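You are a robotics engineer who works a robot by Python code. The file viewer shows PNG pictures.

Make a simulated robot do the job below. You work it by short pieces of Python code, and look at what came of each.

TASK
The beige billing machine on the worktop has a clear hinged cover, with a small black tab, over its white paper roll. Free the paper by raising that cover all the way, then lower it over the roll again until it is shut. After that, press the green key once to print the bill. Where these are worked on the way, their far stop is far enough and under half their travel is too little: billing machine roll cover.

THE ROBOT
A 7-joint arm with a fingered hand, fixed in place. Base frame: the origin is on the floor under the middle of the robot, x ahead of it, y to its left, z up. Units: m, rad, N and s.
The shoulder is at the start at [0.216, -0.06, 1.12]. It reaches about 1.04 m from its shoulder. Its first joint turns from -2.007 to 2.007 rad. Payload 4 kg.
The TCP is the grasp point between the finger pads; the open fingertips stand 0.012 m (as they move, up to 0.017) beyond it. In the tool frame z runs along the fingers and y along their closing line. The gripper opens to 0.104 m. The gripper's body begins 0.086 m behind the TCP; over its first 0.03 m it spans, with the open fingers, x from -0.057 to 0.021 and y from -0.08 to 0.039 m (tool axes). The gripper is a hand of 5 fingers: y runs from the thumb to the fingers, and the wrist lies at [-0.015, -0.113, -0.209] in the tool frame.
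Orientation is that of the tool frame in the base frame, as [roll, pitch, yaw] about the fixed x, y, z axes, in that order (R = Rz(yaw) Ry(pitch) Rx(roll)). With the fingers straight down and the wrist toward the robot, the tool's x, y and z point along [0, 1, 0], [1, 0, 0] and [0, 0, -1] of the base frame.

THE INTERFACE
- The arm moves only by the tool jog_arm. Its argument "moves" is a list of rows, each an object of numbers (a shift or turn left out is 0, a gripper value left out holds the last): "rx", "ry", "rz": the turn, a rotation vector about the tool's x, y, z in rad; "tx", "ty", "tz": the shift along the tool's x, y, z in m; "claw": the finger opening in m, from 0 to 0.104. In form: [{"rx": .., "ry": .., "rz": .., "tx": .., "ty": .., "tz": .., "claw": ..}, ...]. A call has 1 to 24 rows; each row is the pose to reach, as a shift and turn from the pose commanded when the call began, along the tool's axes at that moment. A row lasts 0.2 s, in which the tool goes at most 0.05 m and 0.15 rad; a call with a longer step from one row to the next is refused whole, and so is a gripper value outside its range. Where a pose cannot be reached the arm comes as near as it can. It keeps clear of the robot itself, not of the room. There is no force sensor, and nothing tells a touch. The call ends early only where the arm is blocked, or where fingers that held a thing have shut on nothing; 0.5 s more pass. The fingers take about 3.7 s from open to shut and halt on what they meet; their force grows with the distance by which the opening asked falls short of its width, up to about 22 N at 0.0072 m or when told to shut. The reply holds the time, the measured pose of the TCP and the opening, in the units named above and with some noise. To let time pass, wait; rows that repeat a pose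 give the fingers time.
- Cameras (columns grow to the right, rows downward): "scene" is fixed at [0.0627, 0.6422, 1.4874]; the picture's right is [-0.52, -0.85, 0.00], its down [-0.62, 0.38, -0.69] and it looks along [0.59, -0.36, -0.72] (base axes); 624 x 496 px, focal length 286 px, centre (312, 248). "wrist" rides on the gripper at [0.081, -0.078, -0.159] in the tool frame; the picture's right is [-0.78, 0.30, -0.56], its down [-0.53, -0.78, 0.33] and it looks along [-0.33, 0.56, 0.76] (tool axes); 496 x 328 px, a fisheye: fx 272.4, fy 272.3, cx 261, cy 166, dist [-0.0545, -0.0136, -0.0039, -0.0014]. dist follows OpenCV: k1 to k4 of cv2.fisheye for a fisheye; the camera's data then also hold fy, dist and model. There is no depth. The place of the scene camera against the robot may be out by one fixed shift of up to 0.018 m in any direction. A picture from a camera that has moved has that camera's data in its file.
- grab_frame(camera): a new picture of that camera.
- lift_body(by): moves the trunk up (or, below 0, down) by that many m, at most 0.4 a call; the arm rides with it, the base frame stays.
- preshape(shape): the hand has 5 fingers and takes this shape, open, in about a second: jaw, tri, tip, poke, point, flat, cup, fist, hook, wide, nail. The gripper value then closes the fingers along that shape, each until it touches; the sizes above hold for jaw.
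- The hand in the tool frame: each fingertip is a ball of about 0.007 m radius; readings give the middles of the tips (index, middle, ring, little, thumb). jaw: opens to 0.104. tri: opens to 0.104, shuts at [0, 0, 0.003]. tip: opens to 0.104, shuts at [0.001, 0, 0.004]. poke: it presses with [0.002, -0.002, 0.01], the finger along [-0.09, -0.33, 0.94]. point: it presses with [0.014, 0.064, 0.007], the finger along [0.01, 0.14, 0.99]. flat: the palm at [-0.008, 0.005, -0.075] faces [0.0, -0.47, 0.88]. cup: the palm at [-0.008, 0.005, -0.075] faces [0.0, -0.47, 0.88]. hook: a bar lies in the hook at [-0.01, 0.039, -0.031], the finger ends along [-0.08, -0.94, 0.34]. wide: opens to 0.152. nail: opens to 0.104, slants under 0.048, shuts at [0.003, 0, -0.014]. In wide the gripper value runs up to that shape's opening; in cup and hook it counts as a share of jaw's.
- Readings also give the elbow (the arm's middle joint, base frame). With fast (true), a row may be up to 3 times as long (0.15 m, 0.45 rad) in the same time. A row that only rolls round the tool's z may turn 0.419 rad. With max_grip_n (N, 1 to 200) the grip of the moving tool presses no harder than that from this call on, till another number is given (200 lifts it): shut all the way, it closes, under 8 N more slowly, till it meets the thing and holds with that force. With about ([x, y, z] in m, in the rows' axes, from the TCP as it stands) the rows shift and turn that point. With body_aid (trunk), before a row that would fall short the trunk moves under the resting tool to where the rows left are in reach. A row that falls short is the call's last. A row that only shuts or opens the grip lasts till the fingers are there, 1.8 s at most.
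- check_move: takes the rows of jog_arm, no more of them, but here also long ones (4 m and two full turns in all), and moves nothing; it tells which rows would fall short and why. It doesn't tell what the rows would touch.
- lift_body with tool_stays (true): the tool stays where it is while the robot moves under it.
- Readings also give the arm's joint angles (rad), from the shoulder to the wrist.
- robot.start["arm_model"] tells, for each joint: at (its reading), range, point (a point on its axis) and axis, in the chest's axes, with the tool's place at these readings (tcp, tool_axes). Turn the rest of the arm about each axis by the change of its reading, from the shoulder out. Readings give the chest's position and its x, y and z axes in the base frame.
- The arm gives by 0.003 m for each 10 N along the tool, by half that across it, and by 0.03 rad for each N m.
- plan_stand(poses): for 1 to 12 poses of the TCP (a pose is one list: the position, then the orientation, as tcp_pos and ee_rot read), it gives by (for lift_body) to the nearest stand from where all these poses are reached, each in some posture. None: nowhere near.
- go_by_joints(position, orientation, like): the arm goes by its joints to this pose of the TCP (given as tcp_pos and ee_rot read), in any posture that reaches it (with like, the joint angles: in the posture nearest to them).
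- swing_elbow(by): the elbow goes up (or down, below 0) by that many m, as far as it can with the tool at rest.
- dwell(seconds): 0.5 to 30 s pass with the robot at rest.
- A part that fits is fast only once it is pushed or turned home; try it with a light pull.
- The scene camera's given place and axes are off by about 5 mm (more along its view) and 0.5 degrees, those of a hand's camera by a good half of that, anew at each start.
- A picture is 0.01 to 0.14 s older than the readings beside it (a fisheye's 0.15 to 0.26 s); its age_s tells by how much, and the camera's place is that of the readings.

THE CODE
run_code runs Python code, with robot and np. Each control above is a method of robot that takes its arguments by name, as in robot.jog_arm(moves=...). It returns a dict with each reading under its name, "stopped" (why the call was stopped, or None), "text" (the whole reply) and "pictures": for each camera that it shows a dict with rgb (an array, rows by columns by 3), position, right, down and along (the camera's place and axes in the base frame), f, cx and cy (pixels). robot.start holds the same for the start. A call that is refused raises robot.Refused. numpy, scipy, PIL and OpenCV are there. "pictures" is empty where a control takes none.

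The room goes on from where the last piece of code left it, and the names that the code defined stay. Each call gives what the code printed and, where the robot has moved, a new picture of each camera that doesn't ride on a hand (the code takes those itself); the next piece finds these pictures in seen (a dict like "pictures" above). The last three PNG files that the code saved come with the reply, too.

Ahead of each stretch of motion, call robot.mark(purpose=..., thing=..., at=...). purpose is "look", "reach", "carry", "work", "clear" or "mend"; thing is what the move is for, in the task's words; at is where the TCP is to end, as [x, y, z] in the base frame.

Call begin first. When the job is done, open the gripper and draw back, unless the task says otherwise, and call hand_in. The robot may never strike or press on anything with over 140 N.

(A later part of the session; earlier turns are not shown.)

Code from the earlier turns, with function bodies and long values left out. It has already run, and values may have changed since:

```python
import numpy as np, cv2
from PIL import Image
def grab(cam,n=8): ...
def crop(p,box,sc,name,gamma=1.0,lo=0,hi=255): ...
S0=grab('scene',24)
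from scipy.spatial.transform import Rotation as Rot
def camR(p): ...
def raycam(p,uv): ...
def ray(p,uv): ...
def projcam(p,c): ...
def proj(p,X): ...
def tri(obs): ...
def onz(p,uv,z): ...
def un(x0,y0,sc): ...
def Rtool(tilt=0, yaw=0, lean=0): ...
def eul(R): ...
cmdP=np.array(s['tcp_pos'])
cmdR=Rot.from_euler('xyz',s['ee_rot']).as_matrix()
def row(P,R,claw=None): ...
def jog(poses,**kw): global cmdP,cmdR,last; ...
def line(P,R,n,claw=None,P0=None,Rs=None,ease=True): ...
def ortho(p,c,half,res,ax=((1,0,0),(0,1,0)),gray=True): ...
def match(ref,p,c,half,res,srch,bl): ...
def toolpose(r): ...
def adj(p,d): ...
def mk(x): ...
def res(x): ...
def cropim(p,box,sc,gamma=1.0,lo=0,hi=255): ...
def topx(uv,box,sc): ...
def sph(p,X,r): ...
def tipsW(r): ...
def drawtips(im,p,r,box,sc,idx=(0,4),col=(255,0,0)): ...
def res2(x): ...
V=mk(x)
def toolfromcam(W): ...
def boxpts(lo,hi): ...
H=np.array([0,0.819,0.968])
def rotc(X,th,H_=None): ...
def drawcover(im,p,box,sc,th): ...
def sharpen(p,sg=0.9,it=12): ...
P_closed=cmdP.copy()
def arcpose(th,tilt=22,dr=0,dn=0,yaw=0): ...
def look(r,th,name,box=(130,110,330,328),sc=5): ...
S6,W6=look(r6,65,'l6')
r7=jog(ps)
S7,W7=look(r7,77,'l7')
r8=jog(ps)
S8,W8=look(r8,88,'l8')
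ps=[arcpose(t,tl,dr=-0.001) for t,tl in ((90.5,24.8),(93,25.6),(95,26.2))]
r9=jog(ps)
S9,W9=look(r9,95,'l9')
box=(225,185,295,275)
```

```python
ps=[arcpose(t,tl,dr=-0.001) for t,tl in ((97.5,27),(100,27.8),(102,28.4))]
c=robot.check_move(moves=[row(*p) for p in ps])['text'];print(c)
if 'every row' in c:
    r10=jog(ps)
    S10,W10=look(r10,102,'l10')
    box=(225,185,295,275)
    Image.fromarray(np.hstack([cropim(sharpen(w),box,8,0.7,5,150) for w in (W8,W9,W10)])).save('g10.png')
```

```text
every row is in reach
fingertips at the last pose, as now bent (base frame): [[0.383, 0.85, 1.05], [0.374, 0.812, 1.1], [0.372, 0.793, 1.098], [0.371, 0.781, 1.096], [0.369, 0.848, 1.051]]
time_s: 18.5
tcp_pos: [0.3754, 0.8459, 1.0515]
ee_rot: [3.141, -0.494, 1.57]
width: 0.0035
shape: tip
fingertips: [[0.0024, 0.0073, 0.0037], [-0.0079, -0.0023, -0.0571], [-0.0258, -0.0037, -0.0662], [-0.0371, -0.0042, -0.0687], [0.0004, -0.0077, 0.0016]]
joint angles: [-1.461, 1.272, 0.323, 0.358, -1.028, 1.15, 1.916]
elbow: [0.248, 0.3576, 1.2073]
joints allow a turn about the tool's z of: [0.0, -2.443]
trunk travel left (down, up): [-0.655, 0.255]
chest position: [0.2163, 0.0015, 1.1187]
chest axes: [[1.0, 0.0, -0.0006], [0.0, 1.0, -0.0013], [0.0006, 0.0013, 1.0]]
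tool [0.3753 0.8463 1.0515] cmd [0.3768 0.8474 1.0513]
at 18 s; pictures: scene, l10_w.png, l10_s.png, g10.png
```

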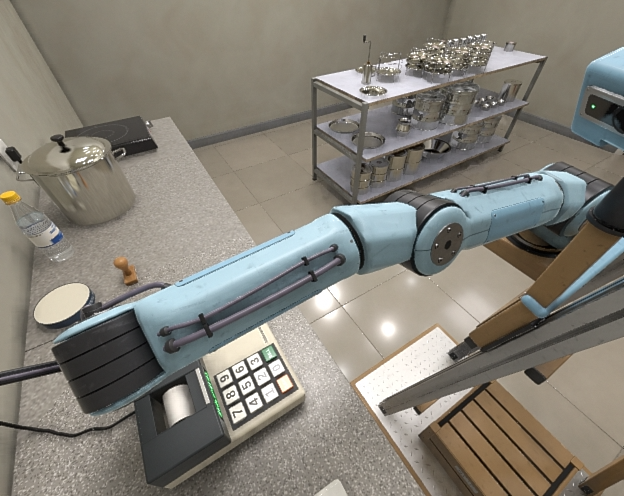

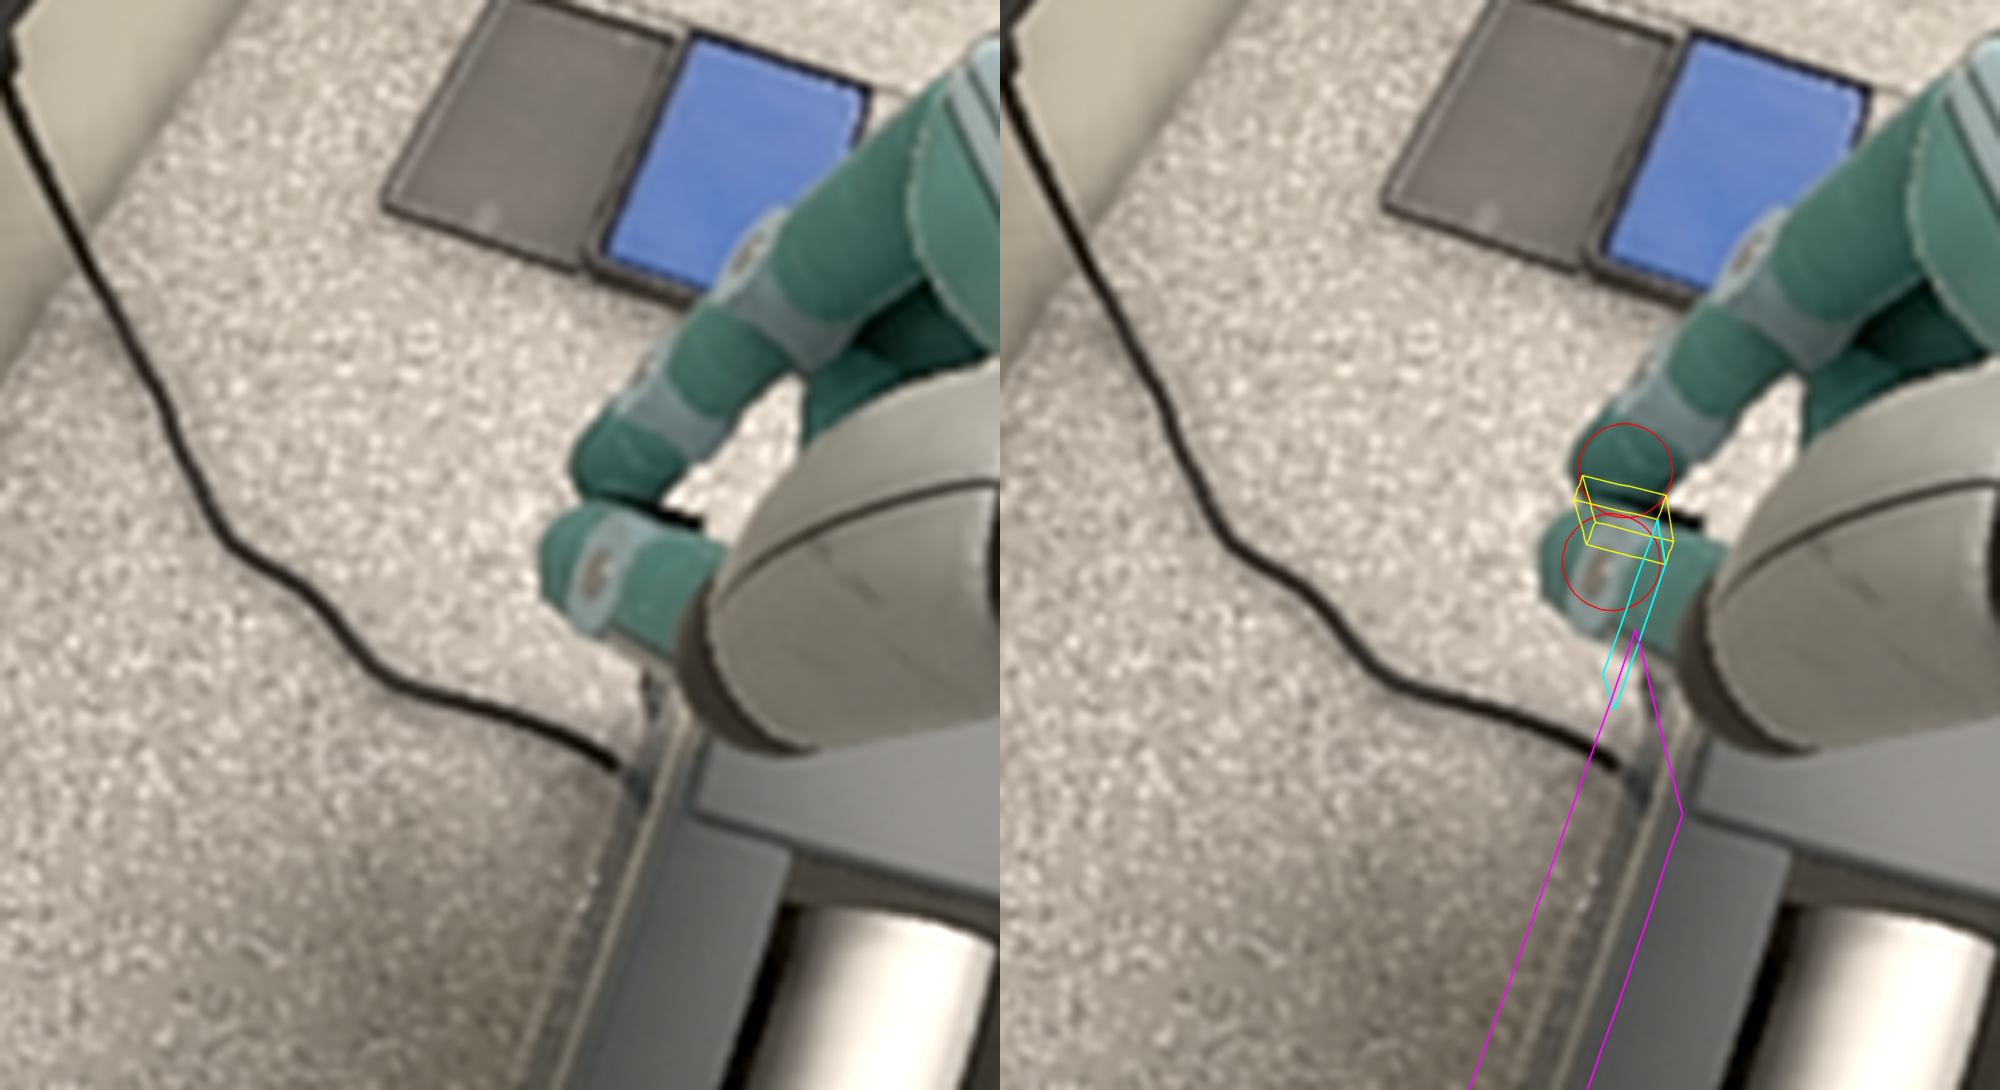

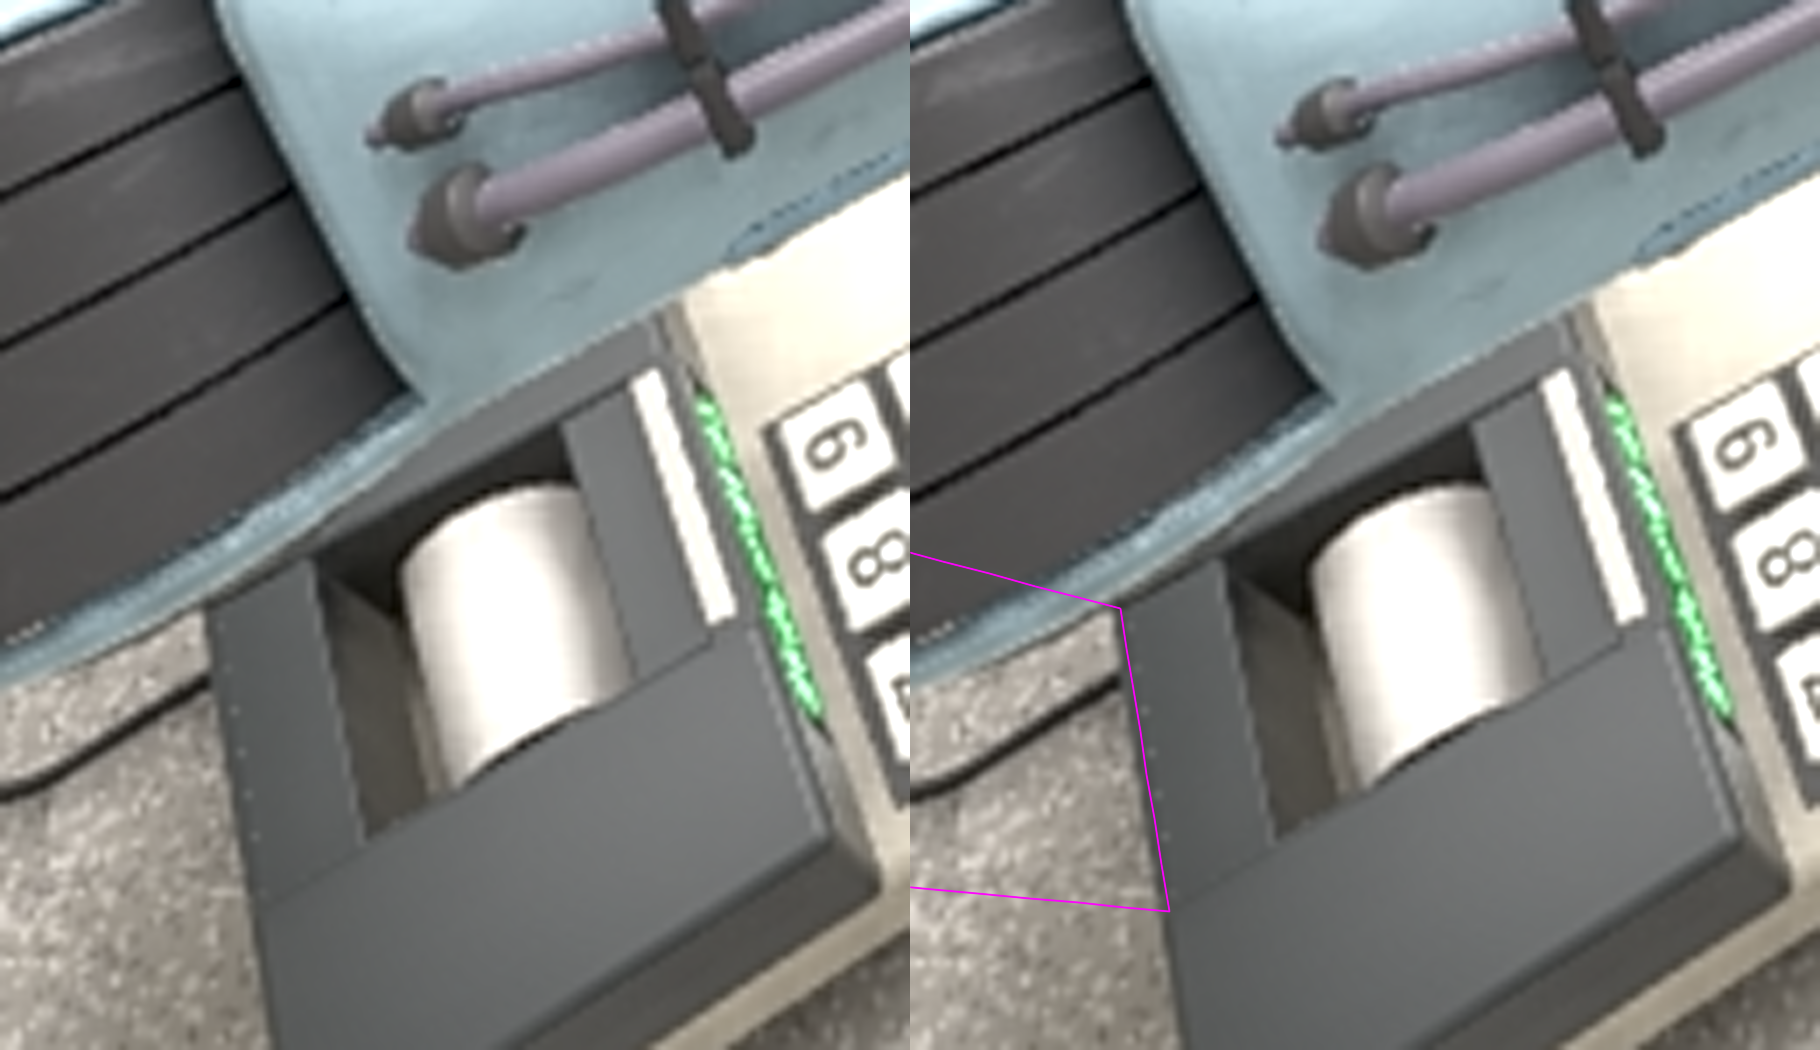

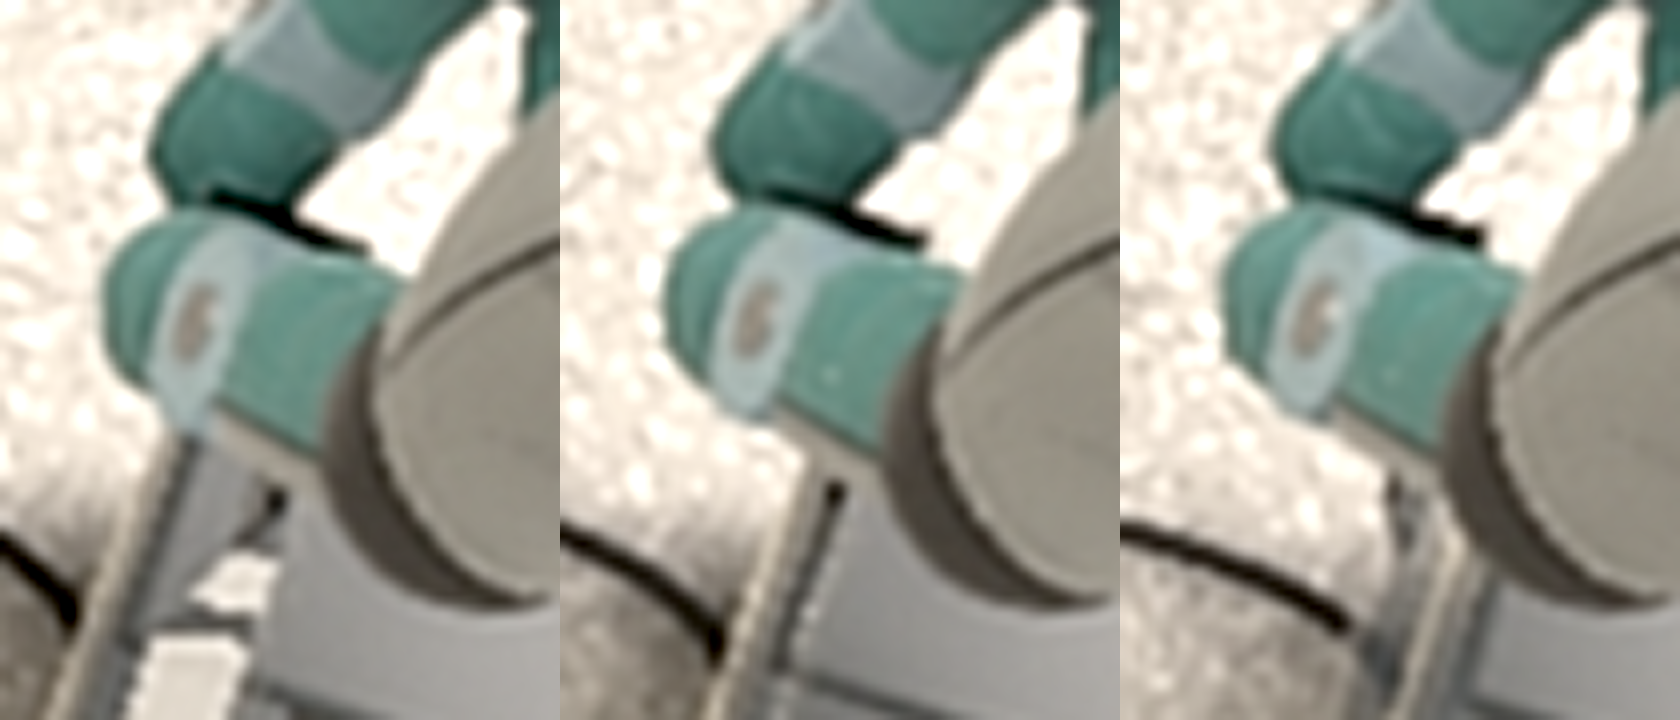

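```python
ps=[arcpose(t,tl,dr=-0.001) for t,tl in ((104,29),(106,29.6),(108,30.1))]
c=robot.check_move(moves=[row(*p) for p in ps])['text'];print(c)
def mshift(S):
    a=S0['rgbf'][380:430,222:300].mean(2).astype(np.float32);b=S['rgbf'][380:430,222:300].mean(2).astype(np.float32)
    return np.round(cv2.phaseCorrelate(a,b,cv2.createHanningWindow(a.shape[::-1],cv2.CV_32F))[0],2)
if 'every row' in c:
    r11=jog(ps)
    S11,W11=look(r11,108,'l11')
    box=(225,185,295,275)
    Image.fromarray(np.hstack([cropim(sharpen(w),box,8,0.7,5,190) for w in (W9,W10,W11)])).save('g11.png')
    print([mshift(S) for S in (S0,S6,S9,S10,S11)])
```

```text
every row is in reach
fingertips at the last pose, as now bent (base frame): [[0.383, 0.859, 1.046], [0.374, 0.819, 1.095], [0.372, 0.8, 1.093], [0.371, 0.788, 1.091], [0.369, 0.857, 1.048]]
time_s: 19.6
tcp_pos: [0.375, 0.8532, 1.0497]
ee_rot: [-3.134, -0.518, 1.566]
width: 0.0035
shape: tip
fingertips: [[0.0024, 0.0073, 0.0037], [-0.0079, -0.0023, -0.0571], [-0.0258, -0.0037, -0.0662], [-0.0371, -0.0042, -0.0687], [0.0004, -0.0077, 0.0016]]
joint angles: [-1.477, 1.333, 0.328, 0.236, -1.019, 1.162, 1.88]
elbow: [0.2445, 0.3576, 1.1814]
joints allow a turn about the tool's z of: [0.0, -1.047]
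trunk travel left (down, up): [-0.655, 0.255]
chest position: [0.2162, 0.0014, 1.1187]
chest axes: [[1.0, 0.0, -0.0006], [0.0, 1.0, -0.0012], [0.0006, 0.0012, 1.0]]
tool [0.3754 0.8526 1.0485] cmd [0.3768 0.8557 1.0477]
[array([0., 0.]), array([0.03, 0.04]), array([-0.01, -0.  ]), array([0.  , 0.02]), array([0.01, 0.02])]
at 20 s; pictures: scene, l11_w.png, l11_s.png, g11.png
```

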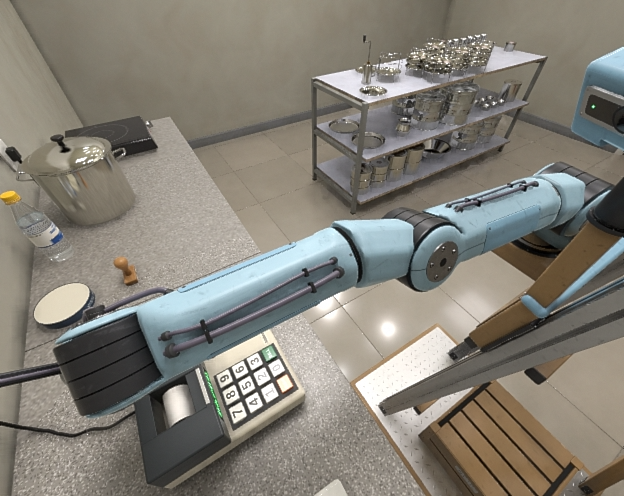

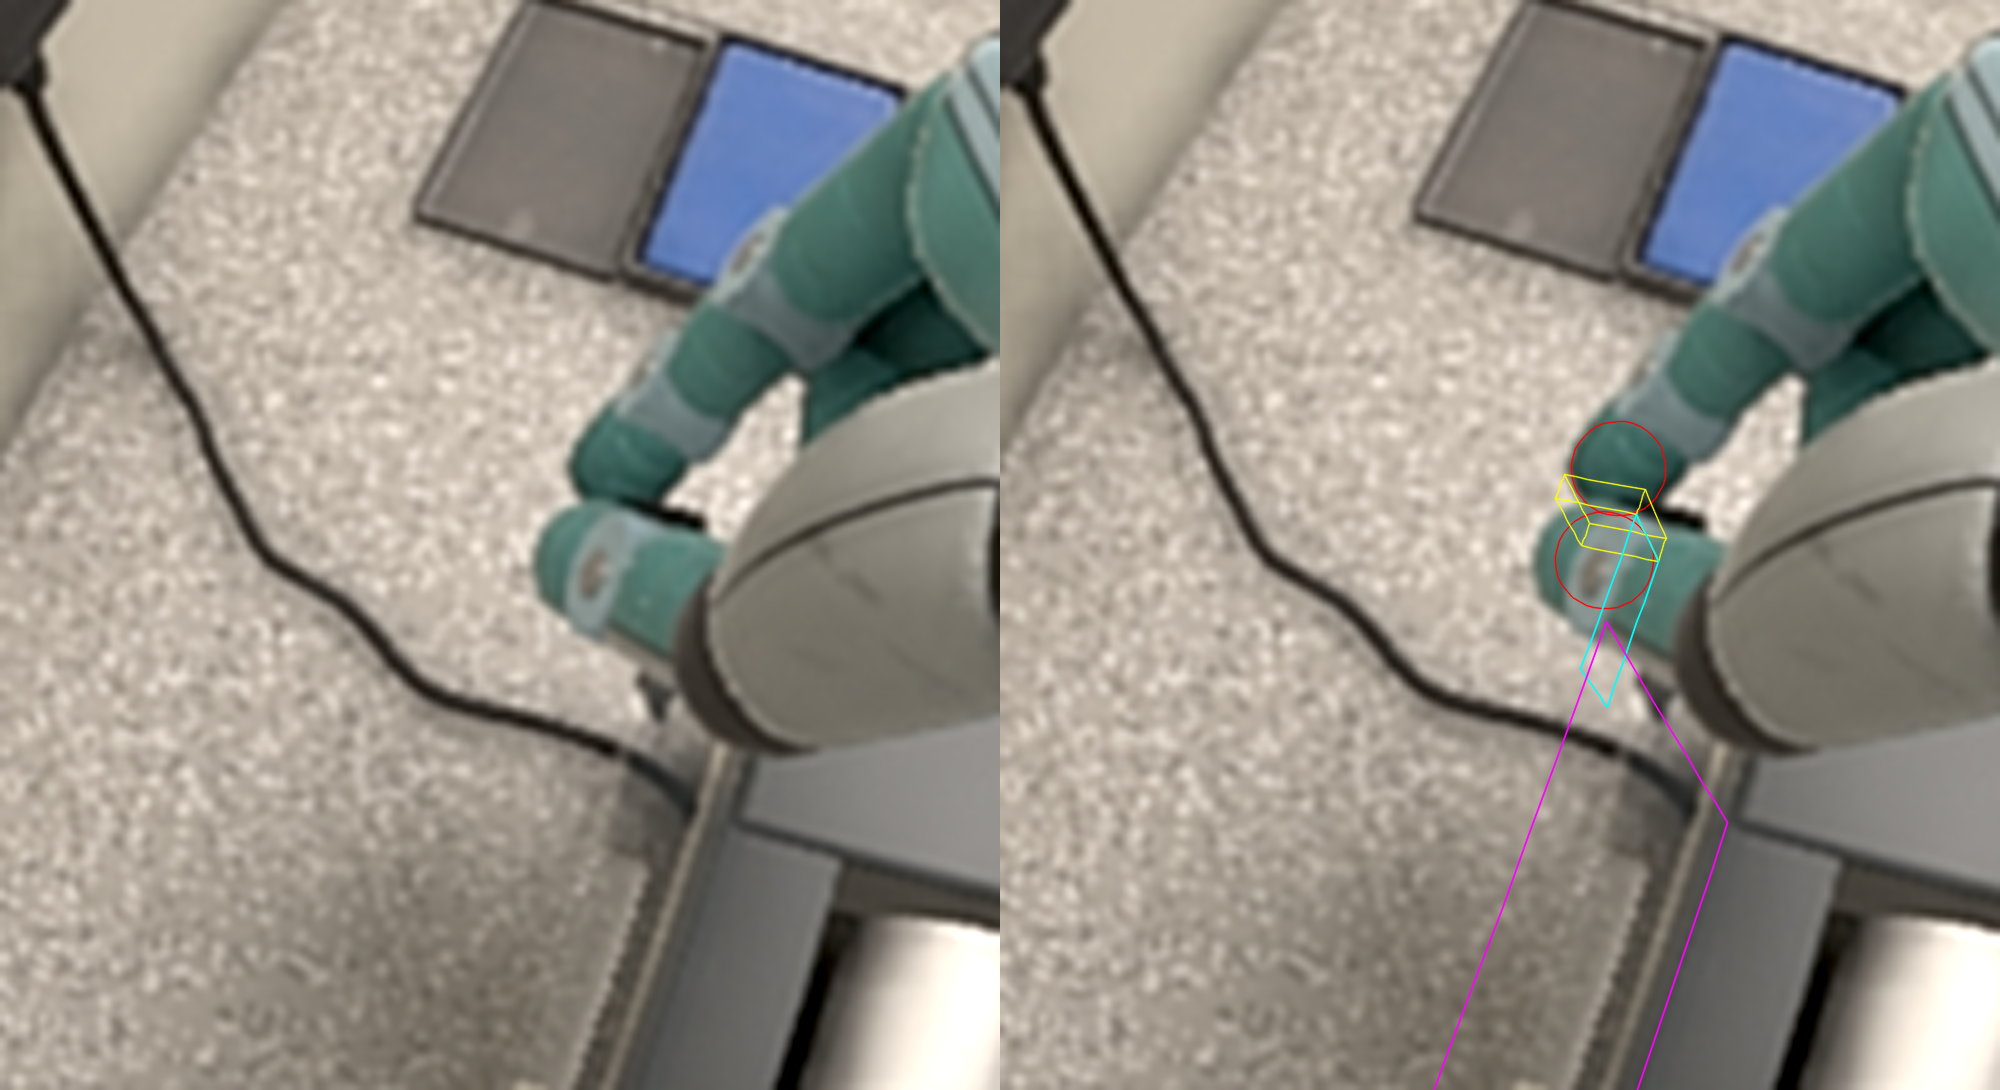

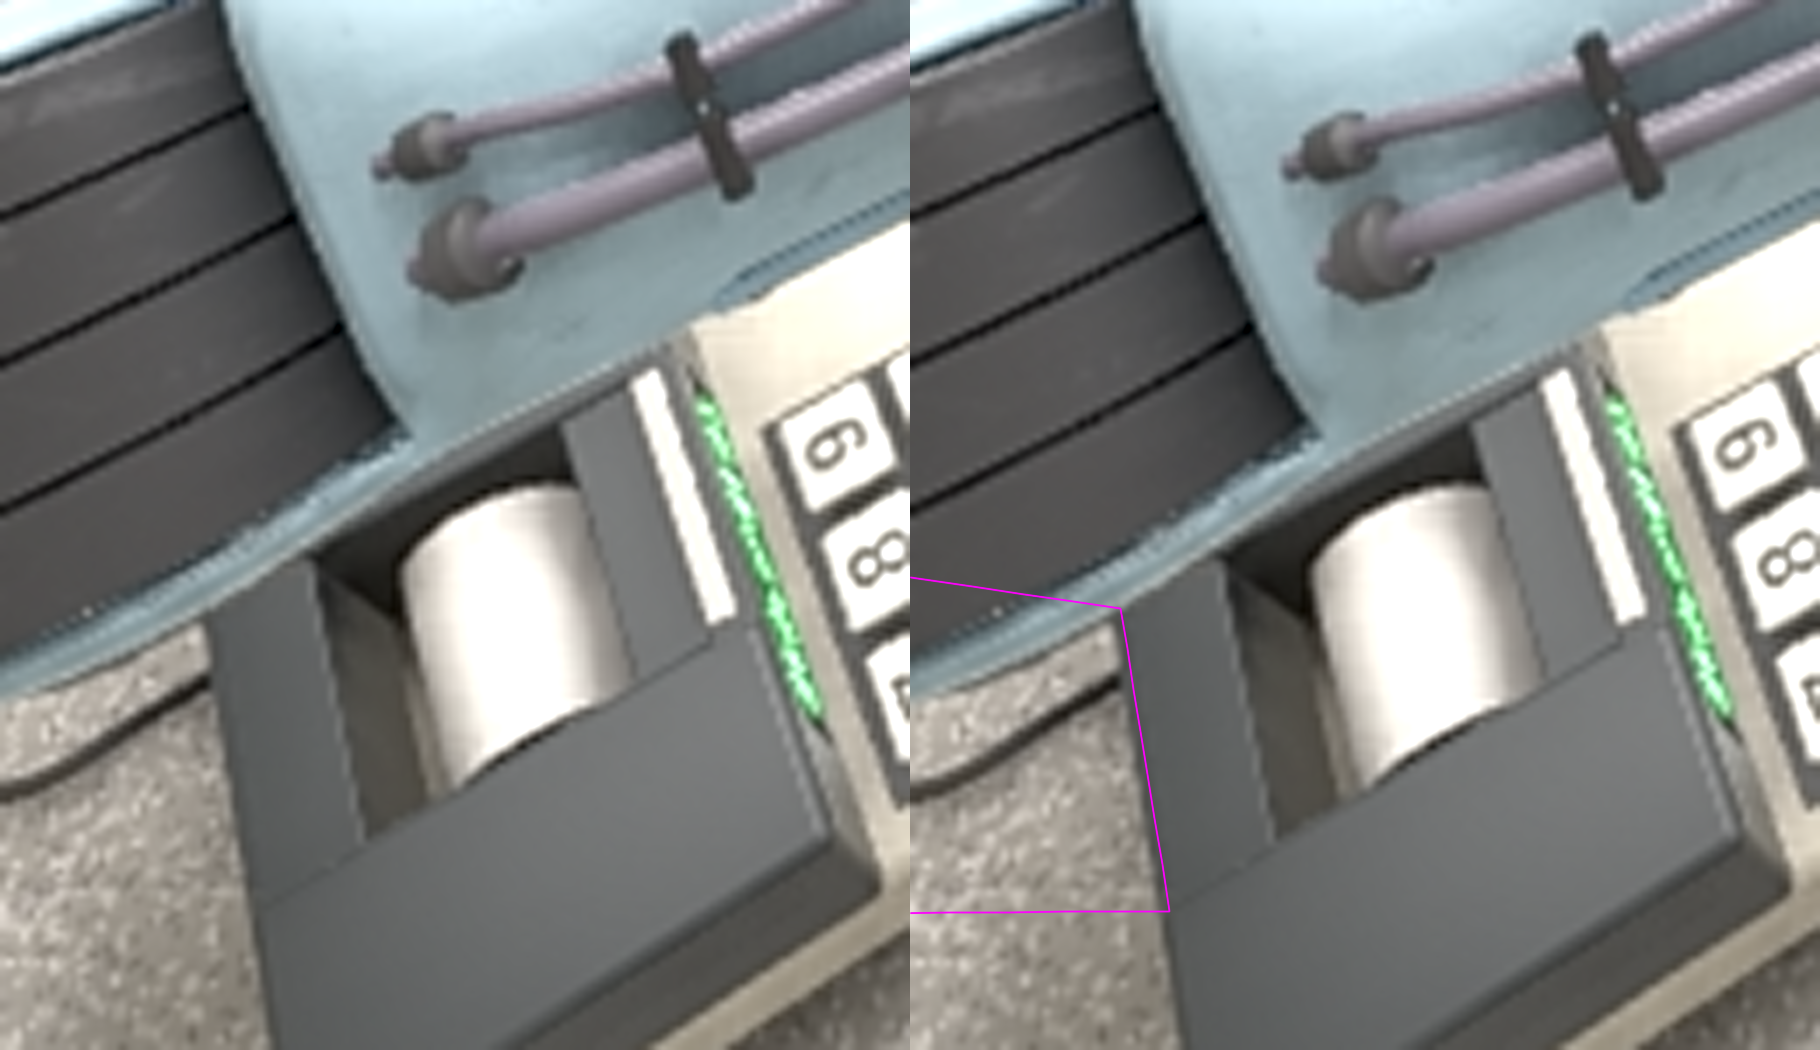

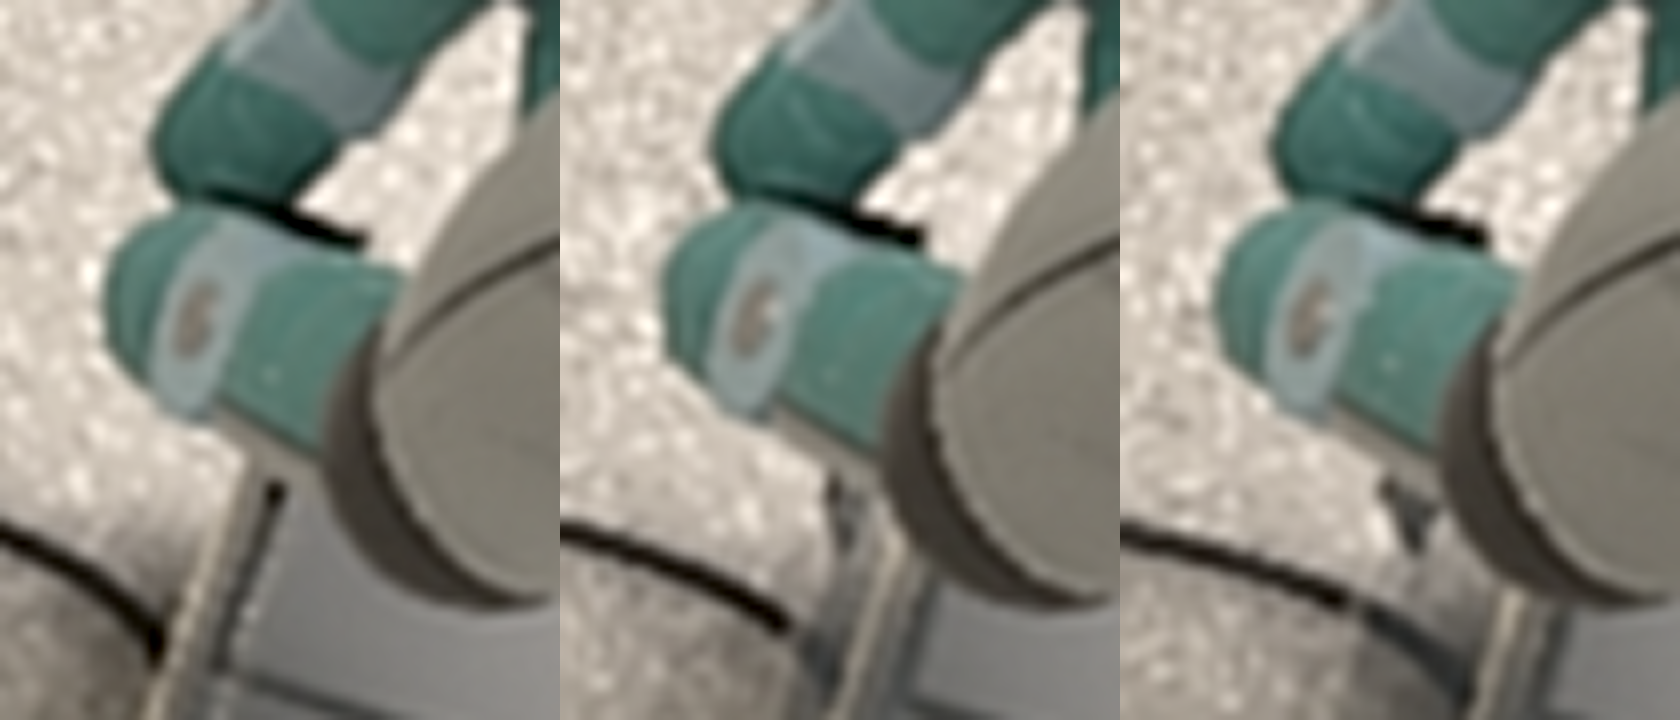

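```python
def polar(S):
    th=np.arange(80,125,0.05);rr=np.arange(0.03,0.105,0.0003)
    T,Rr=np.meshgrid(np.radians(th),rr)
    X=np.stack([np.full_like(T,0.283),H[1]-Rr*np.cos(T),H[2]+Rr*np.sin(T)],-1)
    uv=proj(V['S'],X.reshape(-1,3)).reshape(T.shape+(2,)).astype(np.float32)
    d=np.log(S['rgbf'].mean(2)+5)-np.log(S7['rgbf'].mean(2)+5)
    d=(d-cv2.GaussianBlur(d,(0,0),8)).astype(np.float32)
    return th,cv2.remap(d,uv[...,0],uv[...,1],cv2.INTER_CUBIC)
def showpolar(Ss,name):
    o=[]
    for S in Ss:
        th,a=polar(S);im=cv2.cvtColor(np.clip(128+a*1200,0,255).astype(np.uint8),cv2.COLOR_GRAY2RGB)
        for t in range(80,125,5):
            cv2.line(im,(int((t-80)*20),0),(int((t-80)*20),14),(255,0,0),1);cv2.putText(im,str(t),(int((t-80)*20)+3,14),0,0.5,(255,0,0))
        o.append(im)
    Image.fromarray(np.vstack(o)).save(name)
S11=grab('scene',24)
showpolar([S8,S9,S10,S11],'pol.png')
for W,(P,R) in((W8,arcpose(88,24,-0.001)),(W9,arcpose(95,26.2,-0.001)),(W10,arcpose(102,28.4,-0.001)),(W11,arcpose(108,30.1,-0.001))):
    Pm,Rm=toolfromcam(W);print(Pm-P,Rot.from_matrix(Rm@R.T).as_rotvec())
```

```text
[-0.0018 -0.0002 -0.0001] [-0.0005  0.0013 -0.0021]
[-0.002  -0.0011  0.0001] [-0.006  -0.0007 -0.0031]
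[-0.0016 -0.0011  0.0002] [-0.0019  0.0003 -0.0009]
[-0.0014 -0.003   0.0008] [-0.0068  0.0073 -0.0019]
at 20 s; pictures: pol.png
```

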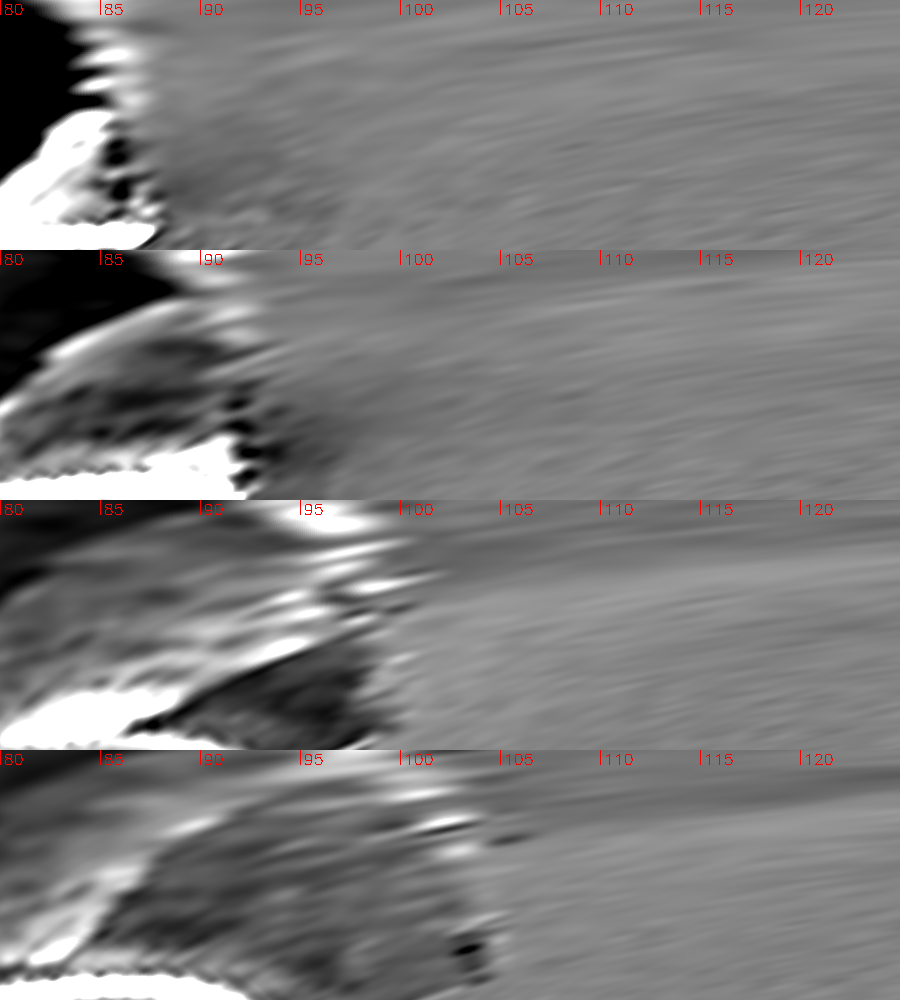

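```python
ps=[arcpose(t,tl,dr=-0.001) for t,tl in ((109.3,30.8),(110.5,31.3))]
c=robot.check_move(moves=[row(*p) for p in ps])['text'];print(c)
if 'every row' in c:
    r12=jog(ps)
    S12=grab('scene',16);W12=grab('wrist',16)
    box=(225,185,295,275)
    Image.fromarray(np.hstack([cropim(sharpen(w),box,8,0.7,5,190) for w in (W10,W11,W12)])).save('g12.png')
    print(mshift(S12));Pm,Rm=toolfromcam(W12);print(Pm-cmdP,Rot.from_matrix(Rm@cmdR.T).as_rotvec())
    showpolar([S10,S11,S12],'pol2.png')
```

```text
every row is in reach
fingertips at the last pose, as now bent (base frame): [[0.383, 0.862, 1.045], [0.374, 0.821, 1.092], [0.372, 0.803, 1.09], [0.371, 0.79, 1.088], [0.369, 0.86, 1.046]]
time_s: 21.0
tcp_pos: [0.3761, 0.8576, 1.0468]
ee_rot: [-3.132, -0.539, 1.562]
width: 0.0035
shape: tip
fingertips: [[0.0011, 0.0074, 0.0028], [-0.0079, -0.0023, -0.0571], [-0.0258, -0.0037, -0.0662], [-0.0371, -0.0042, -0.0687], [0.0023, -0.0068, 0.0018]]
joint angles: [-1.457, 1.323, 0.412, 0.286, -1.117, 1.136, 1.932]
elbow: [0.2459, 0.3563, 1.19]
joints allow a turn about the tool's z of: [0.0, -1.047]
trunk travel left (down, up): [-0.655, 0.255]
chest position: [0.2168, 0.0009, 1.1224]
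chest axes: [[1.0, 0.0, -0.0006], [0.0, 1.0, -0.0011], [0.0006, 0.0011, 1.0]]
[-0.    0.02]
[-0.0014 -0.0022  0.0006] [-0.0073  0.0094 -0.0012]
at 21 s; pictures: scene, g12.png, pol2.png
```

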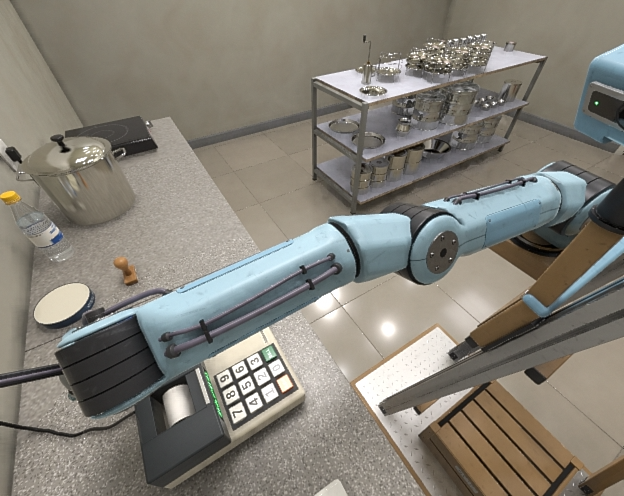

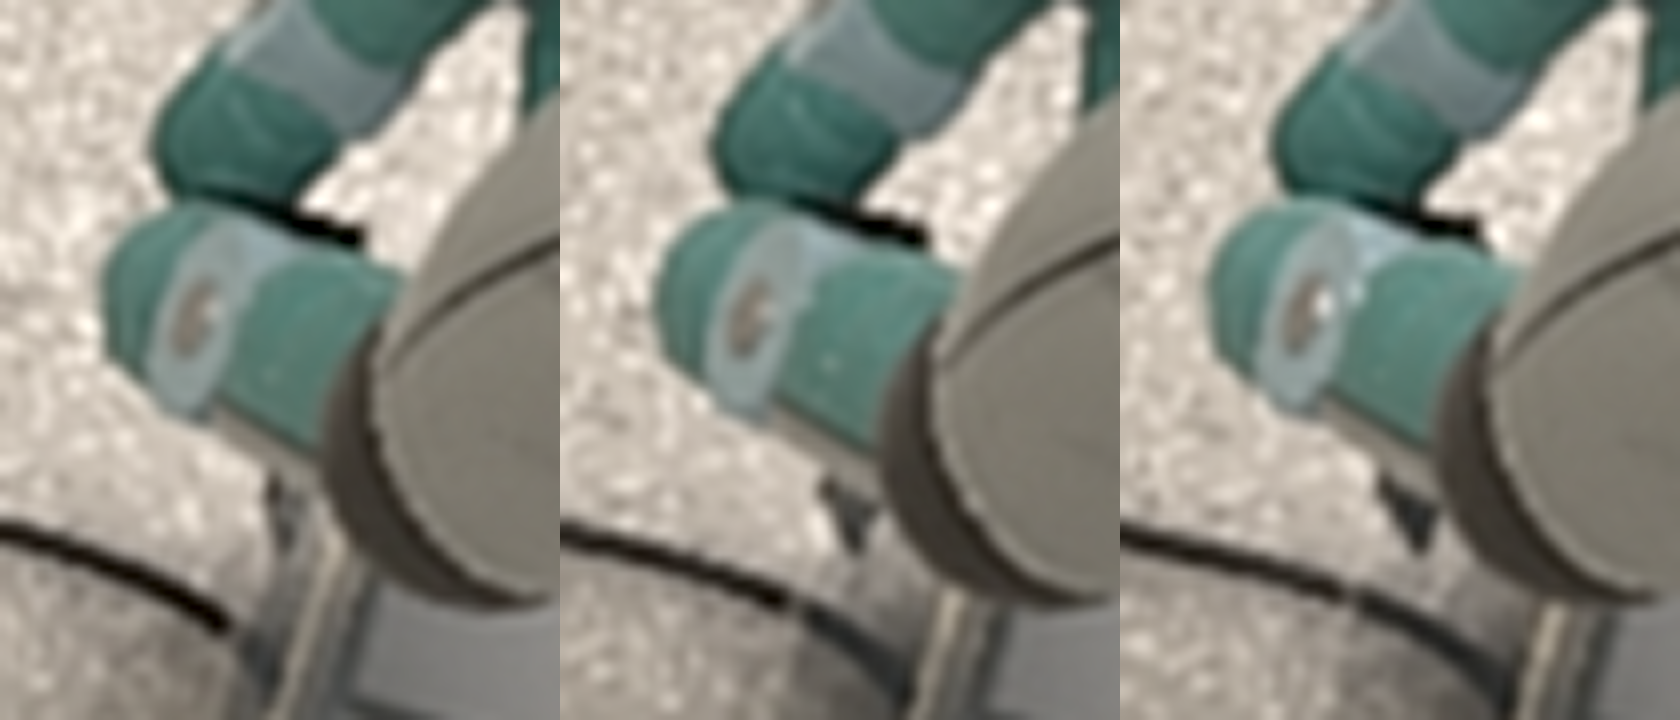

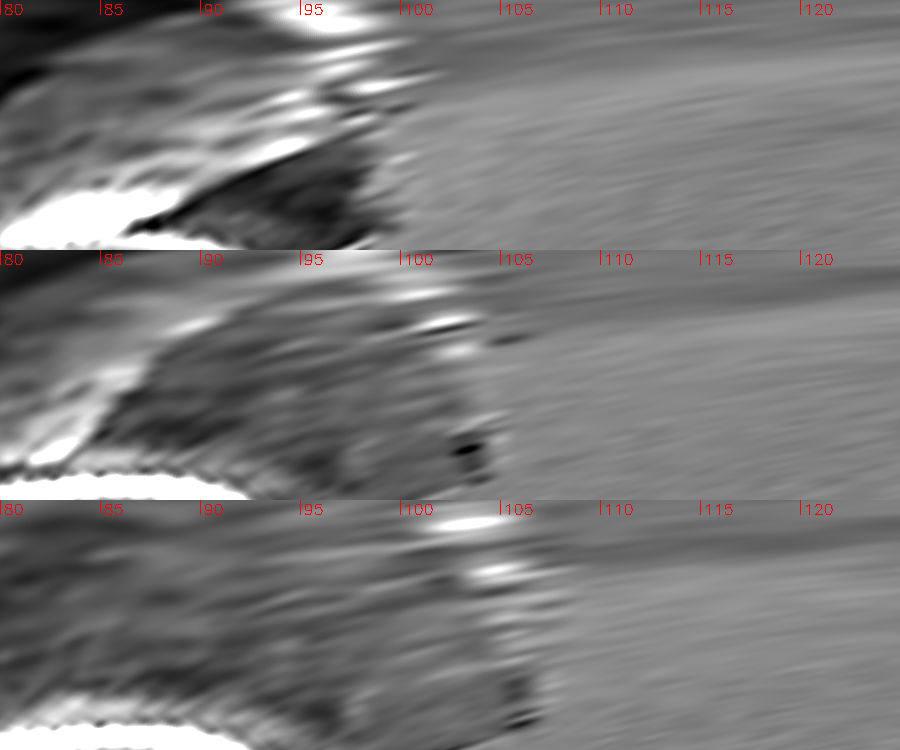

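```python
ps=[arcpose(t,tl,dr=d) for t,tl,d in ((112.5,31.8,-0.0007),(114.5,32.3,-0.0005))]
c=robot.check_move(moves=[row(*p) for p in ps])['text'];print(c)
if 'every row' in c:
    r13=jog(ps)
    S13=grab('scene',16);W13=grab('wrist',16)
    box=(225,185,295,275)
    Image.fromarray(np.hstack([cropim(sharpen(w),box,8,0.7,5,190) for w in (W11,W12,W13)])).save('g13.png')
    print(mshift(S13));Pm,Rm=toolfromcam(W13);print(Pm-cmdP,Rot.from_matrix(Rm@cmdR.T).as_rotvec())
    showpolar([S11,S12,S13],'pol3.png')
```

```text
every row is in reach
fingertips at the last pose, as now bent (base frame): [[0.383, 0.866, 1.042], [0.374, 0.826, 1.089], [0.372, 0.807, 1.087], [0.371, 0.795, 1.084], [0.369, 0.866, 1.044]]
time_s: 21.7
tcp_pos: [0.3763, 0.8599, 1.0466]
ee_rot: [-3.133, -0.56, 1.564]
width: 0.0031
shape: tip
fingertips: [[0.0011, 0.0074, 0.0028], [-0.0079, -0.0023, -0.0571], [-0.0258, -0.0037, -0.0662], [-0.0371, -0.0042, -0.0687], [0.0006, -0.0072, 0.0028]]
joint angles: [-1.468, 1.33, 0.354, 0.271, -1.066, 1.117, 1.937]
elbow: [0.2421, 0.3594, 1.1853]
joints allow a turn about the tool's z of: [0.0, -1.047]
trunk travel left (down, up): [-0.655, 0.255]
chest position: [0.2174, 0.0008, 1.1193]
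chest axes: [[1.0, -0.0001, -0.0004], [0.0, 1.0, -0.0006], [0.0004, 0.0006, 1.0]]
[-0.23  0.01]
[-0.0021 -0.0031  0.0032] [-0.0025  0.0074 -0.0024]
at 22 s; pictures: scene, g13.png, pol3.png
```

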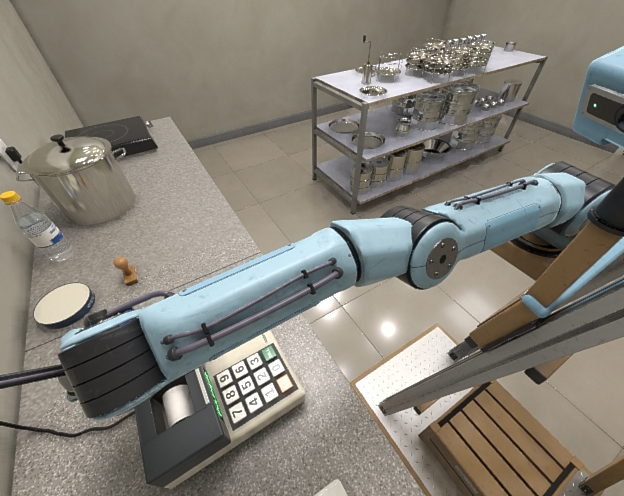

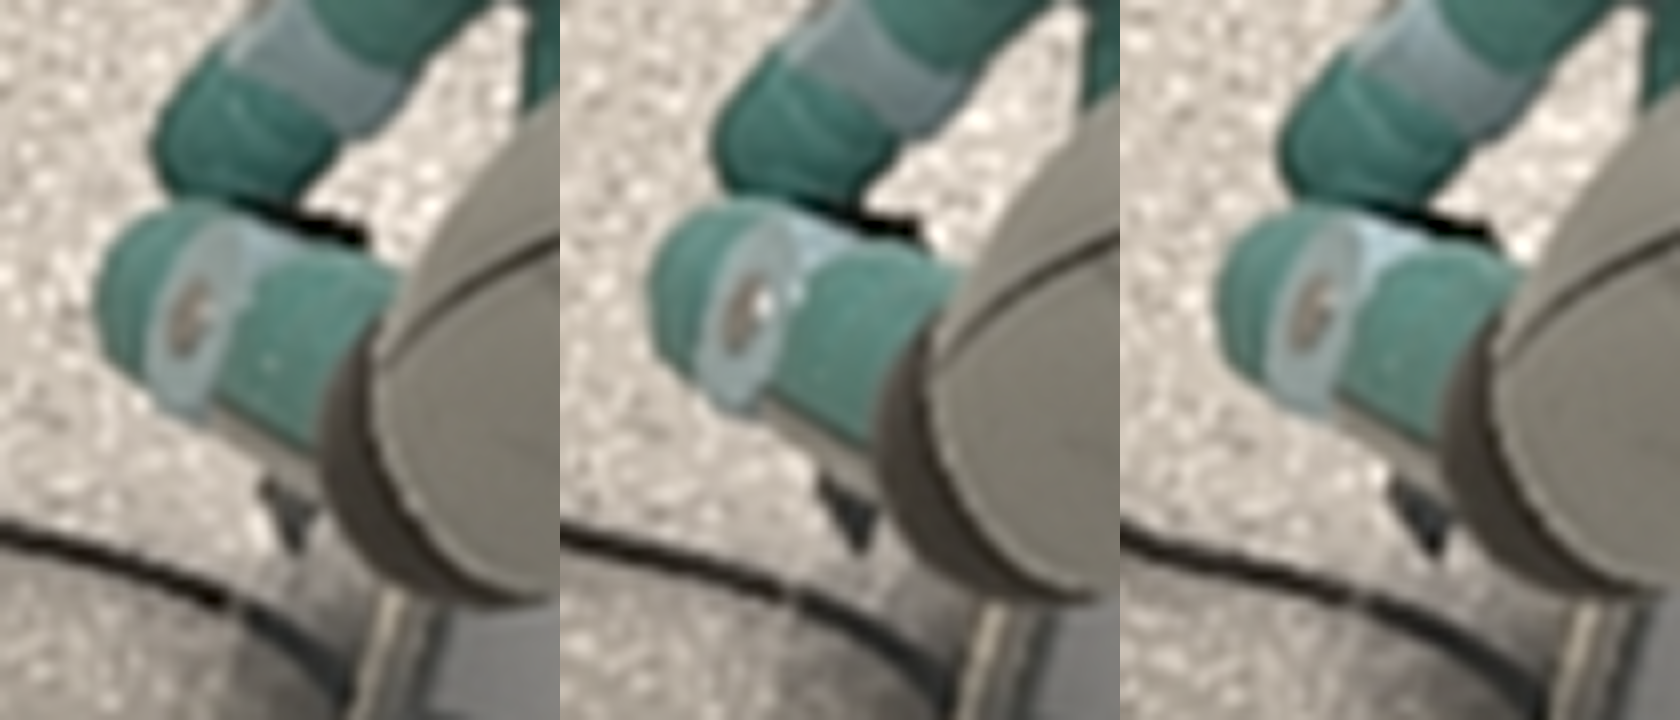

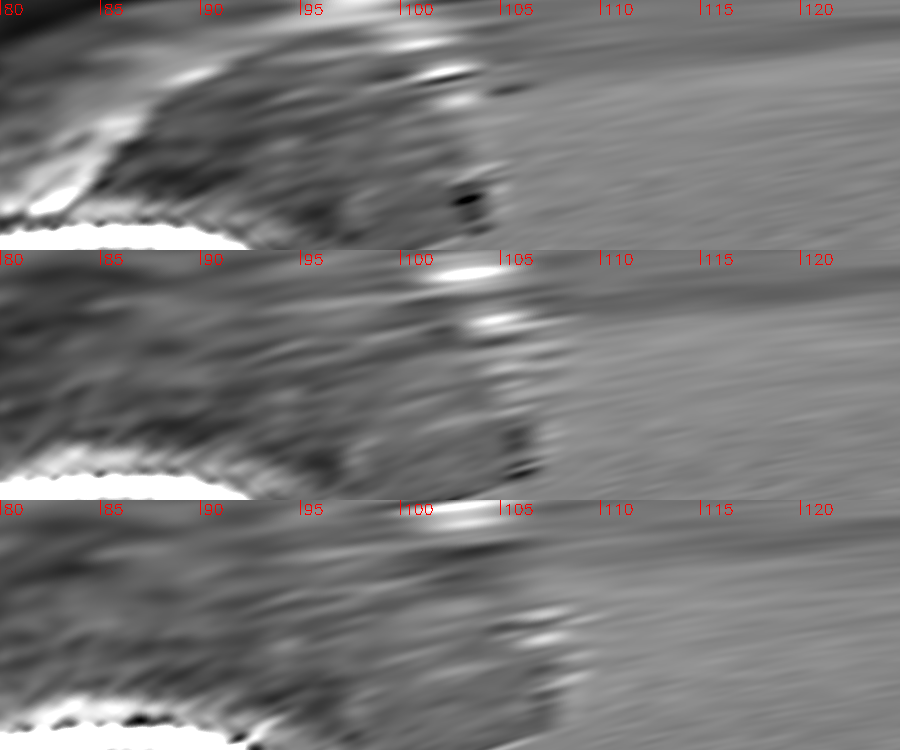

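```python
robot.mark(purpose='work',thing='billing machine roll cover',at=P_closed.tolist())
ps=[arcpose(t,tl,dr=-0.001) for t,tl in ((112,31.8),(108,30.4),(103,28.9),(98,27.3),(94,26),(92,25.4))]
r14=jog(ps)
S14=grab('scene',16);W14=grab('wrist',16)
box=(225,185,295,275)
Image.fromarray(np.hstack([cropim(sharpen(w),box,8,0.7,5,190) for w in (W8,W9,W14)])).save('g14.png')
print(mshift(S14));Pm,Rm=toolfromcam(W14);print(Pm-cmdP,Rot.from_matrix(Rm@cmdR.T).as_rotvec())
showpolar([S8,S9,S14],'pol4.png')
```

```text
time_s: 23.5
tcp_pos: [0.3755, 0.8331, 1.0564]
ee_rot: [3.14, -0.447, 1.573]
width: 0.0036
shape: tip
fingertips: [[0.0011, 0.0074, 0.0028], [-0.0088, -0.0017, -0.0585], [-0.0258, -0.0037, -0.0662], [-0.0371, -0.0042, -0.0687], [0.0011, -0.0076, 0.003]]
joint angles: [-1.442, 1.222, 0.349, 0.445, -1.049, 1.175, 1.918]
elbow: [0.2563, 0.3506, 1.2286]
joints allow a turn about the tool's z of: [0.0, -2.443]
trunk travel left (down, up): [-0.655, 0.255]
chest position: [0.2161, 0.0016, 1.1196]
chest axes: [[1.0, 0.0, -0.0005], [0.0, 1.0, -0.0012], [0.0005, 0.0012, 1.0]]
[-0.01  0.02]
[-0.0019  0.0002  0.0024] [ 0.003  -0.001   0.0004]
at 23 s; pictures: scene, g14.png, pol4.png
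```

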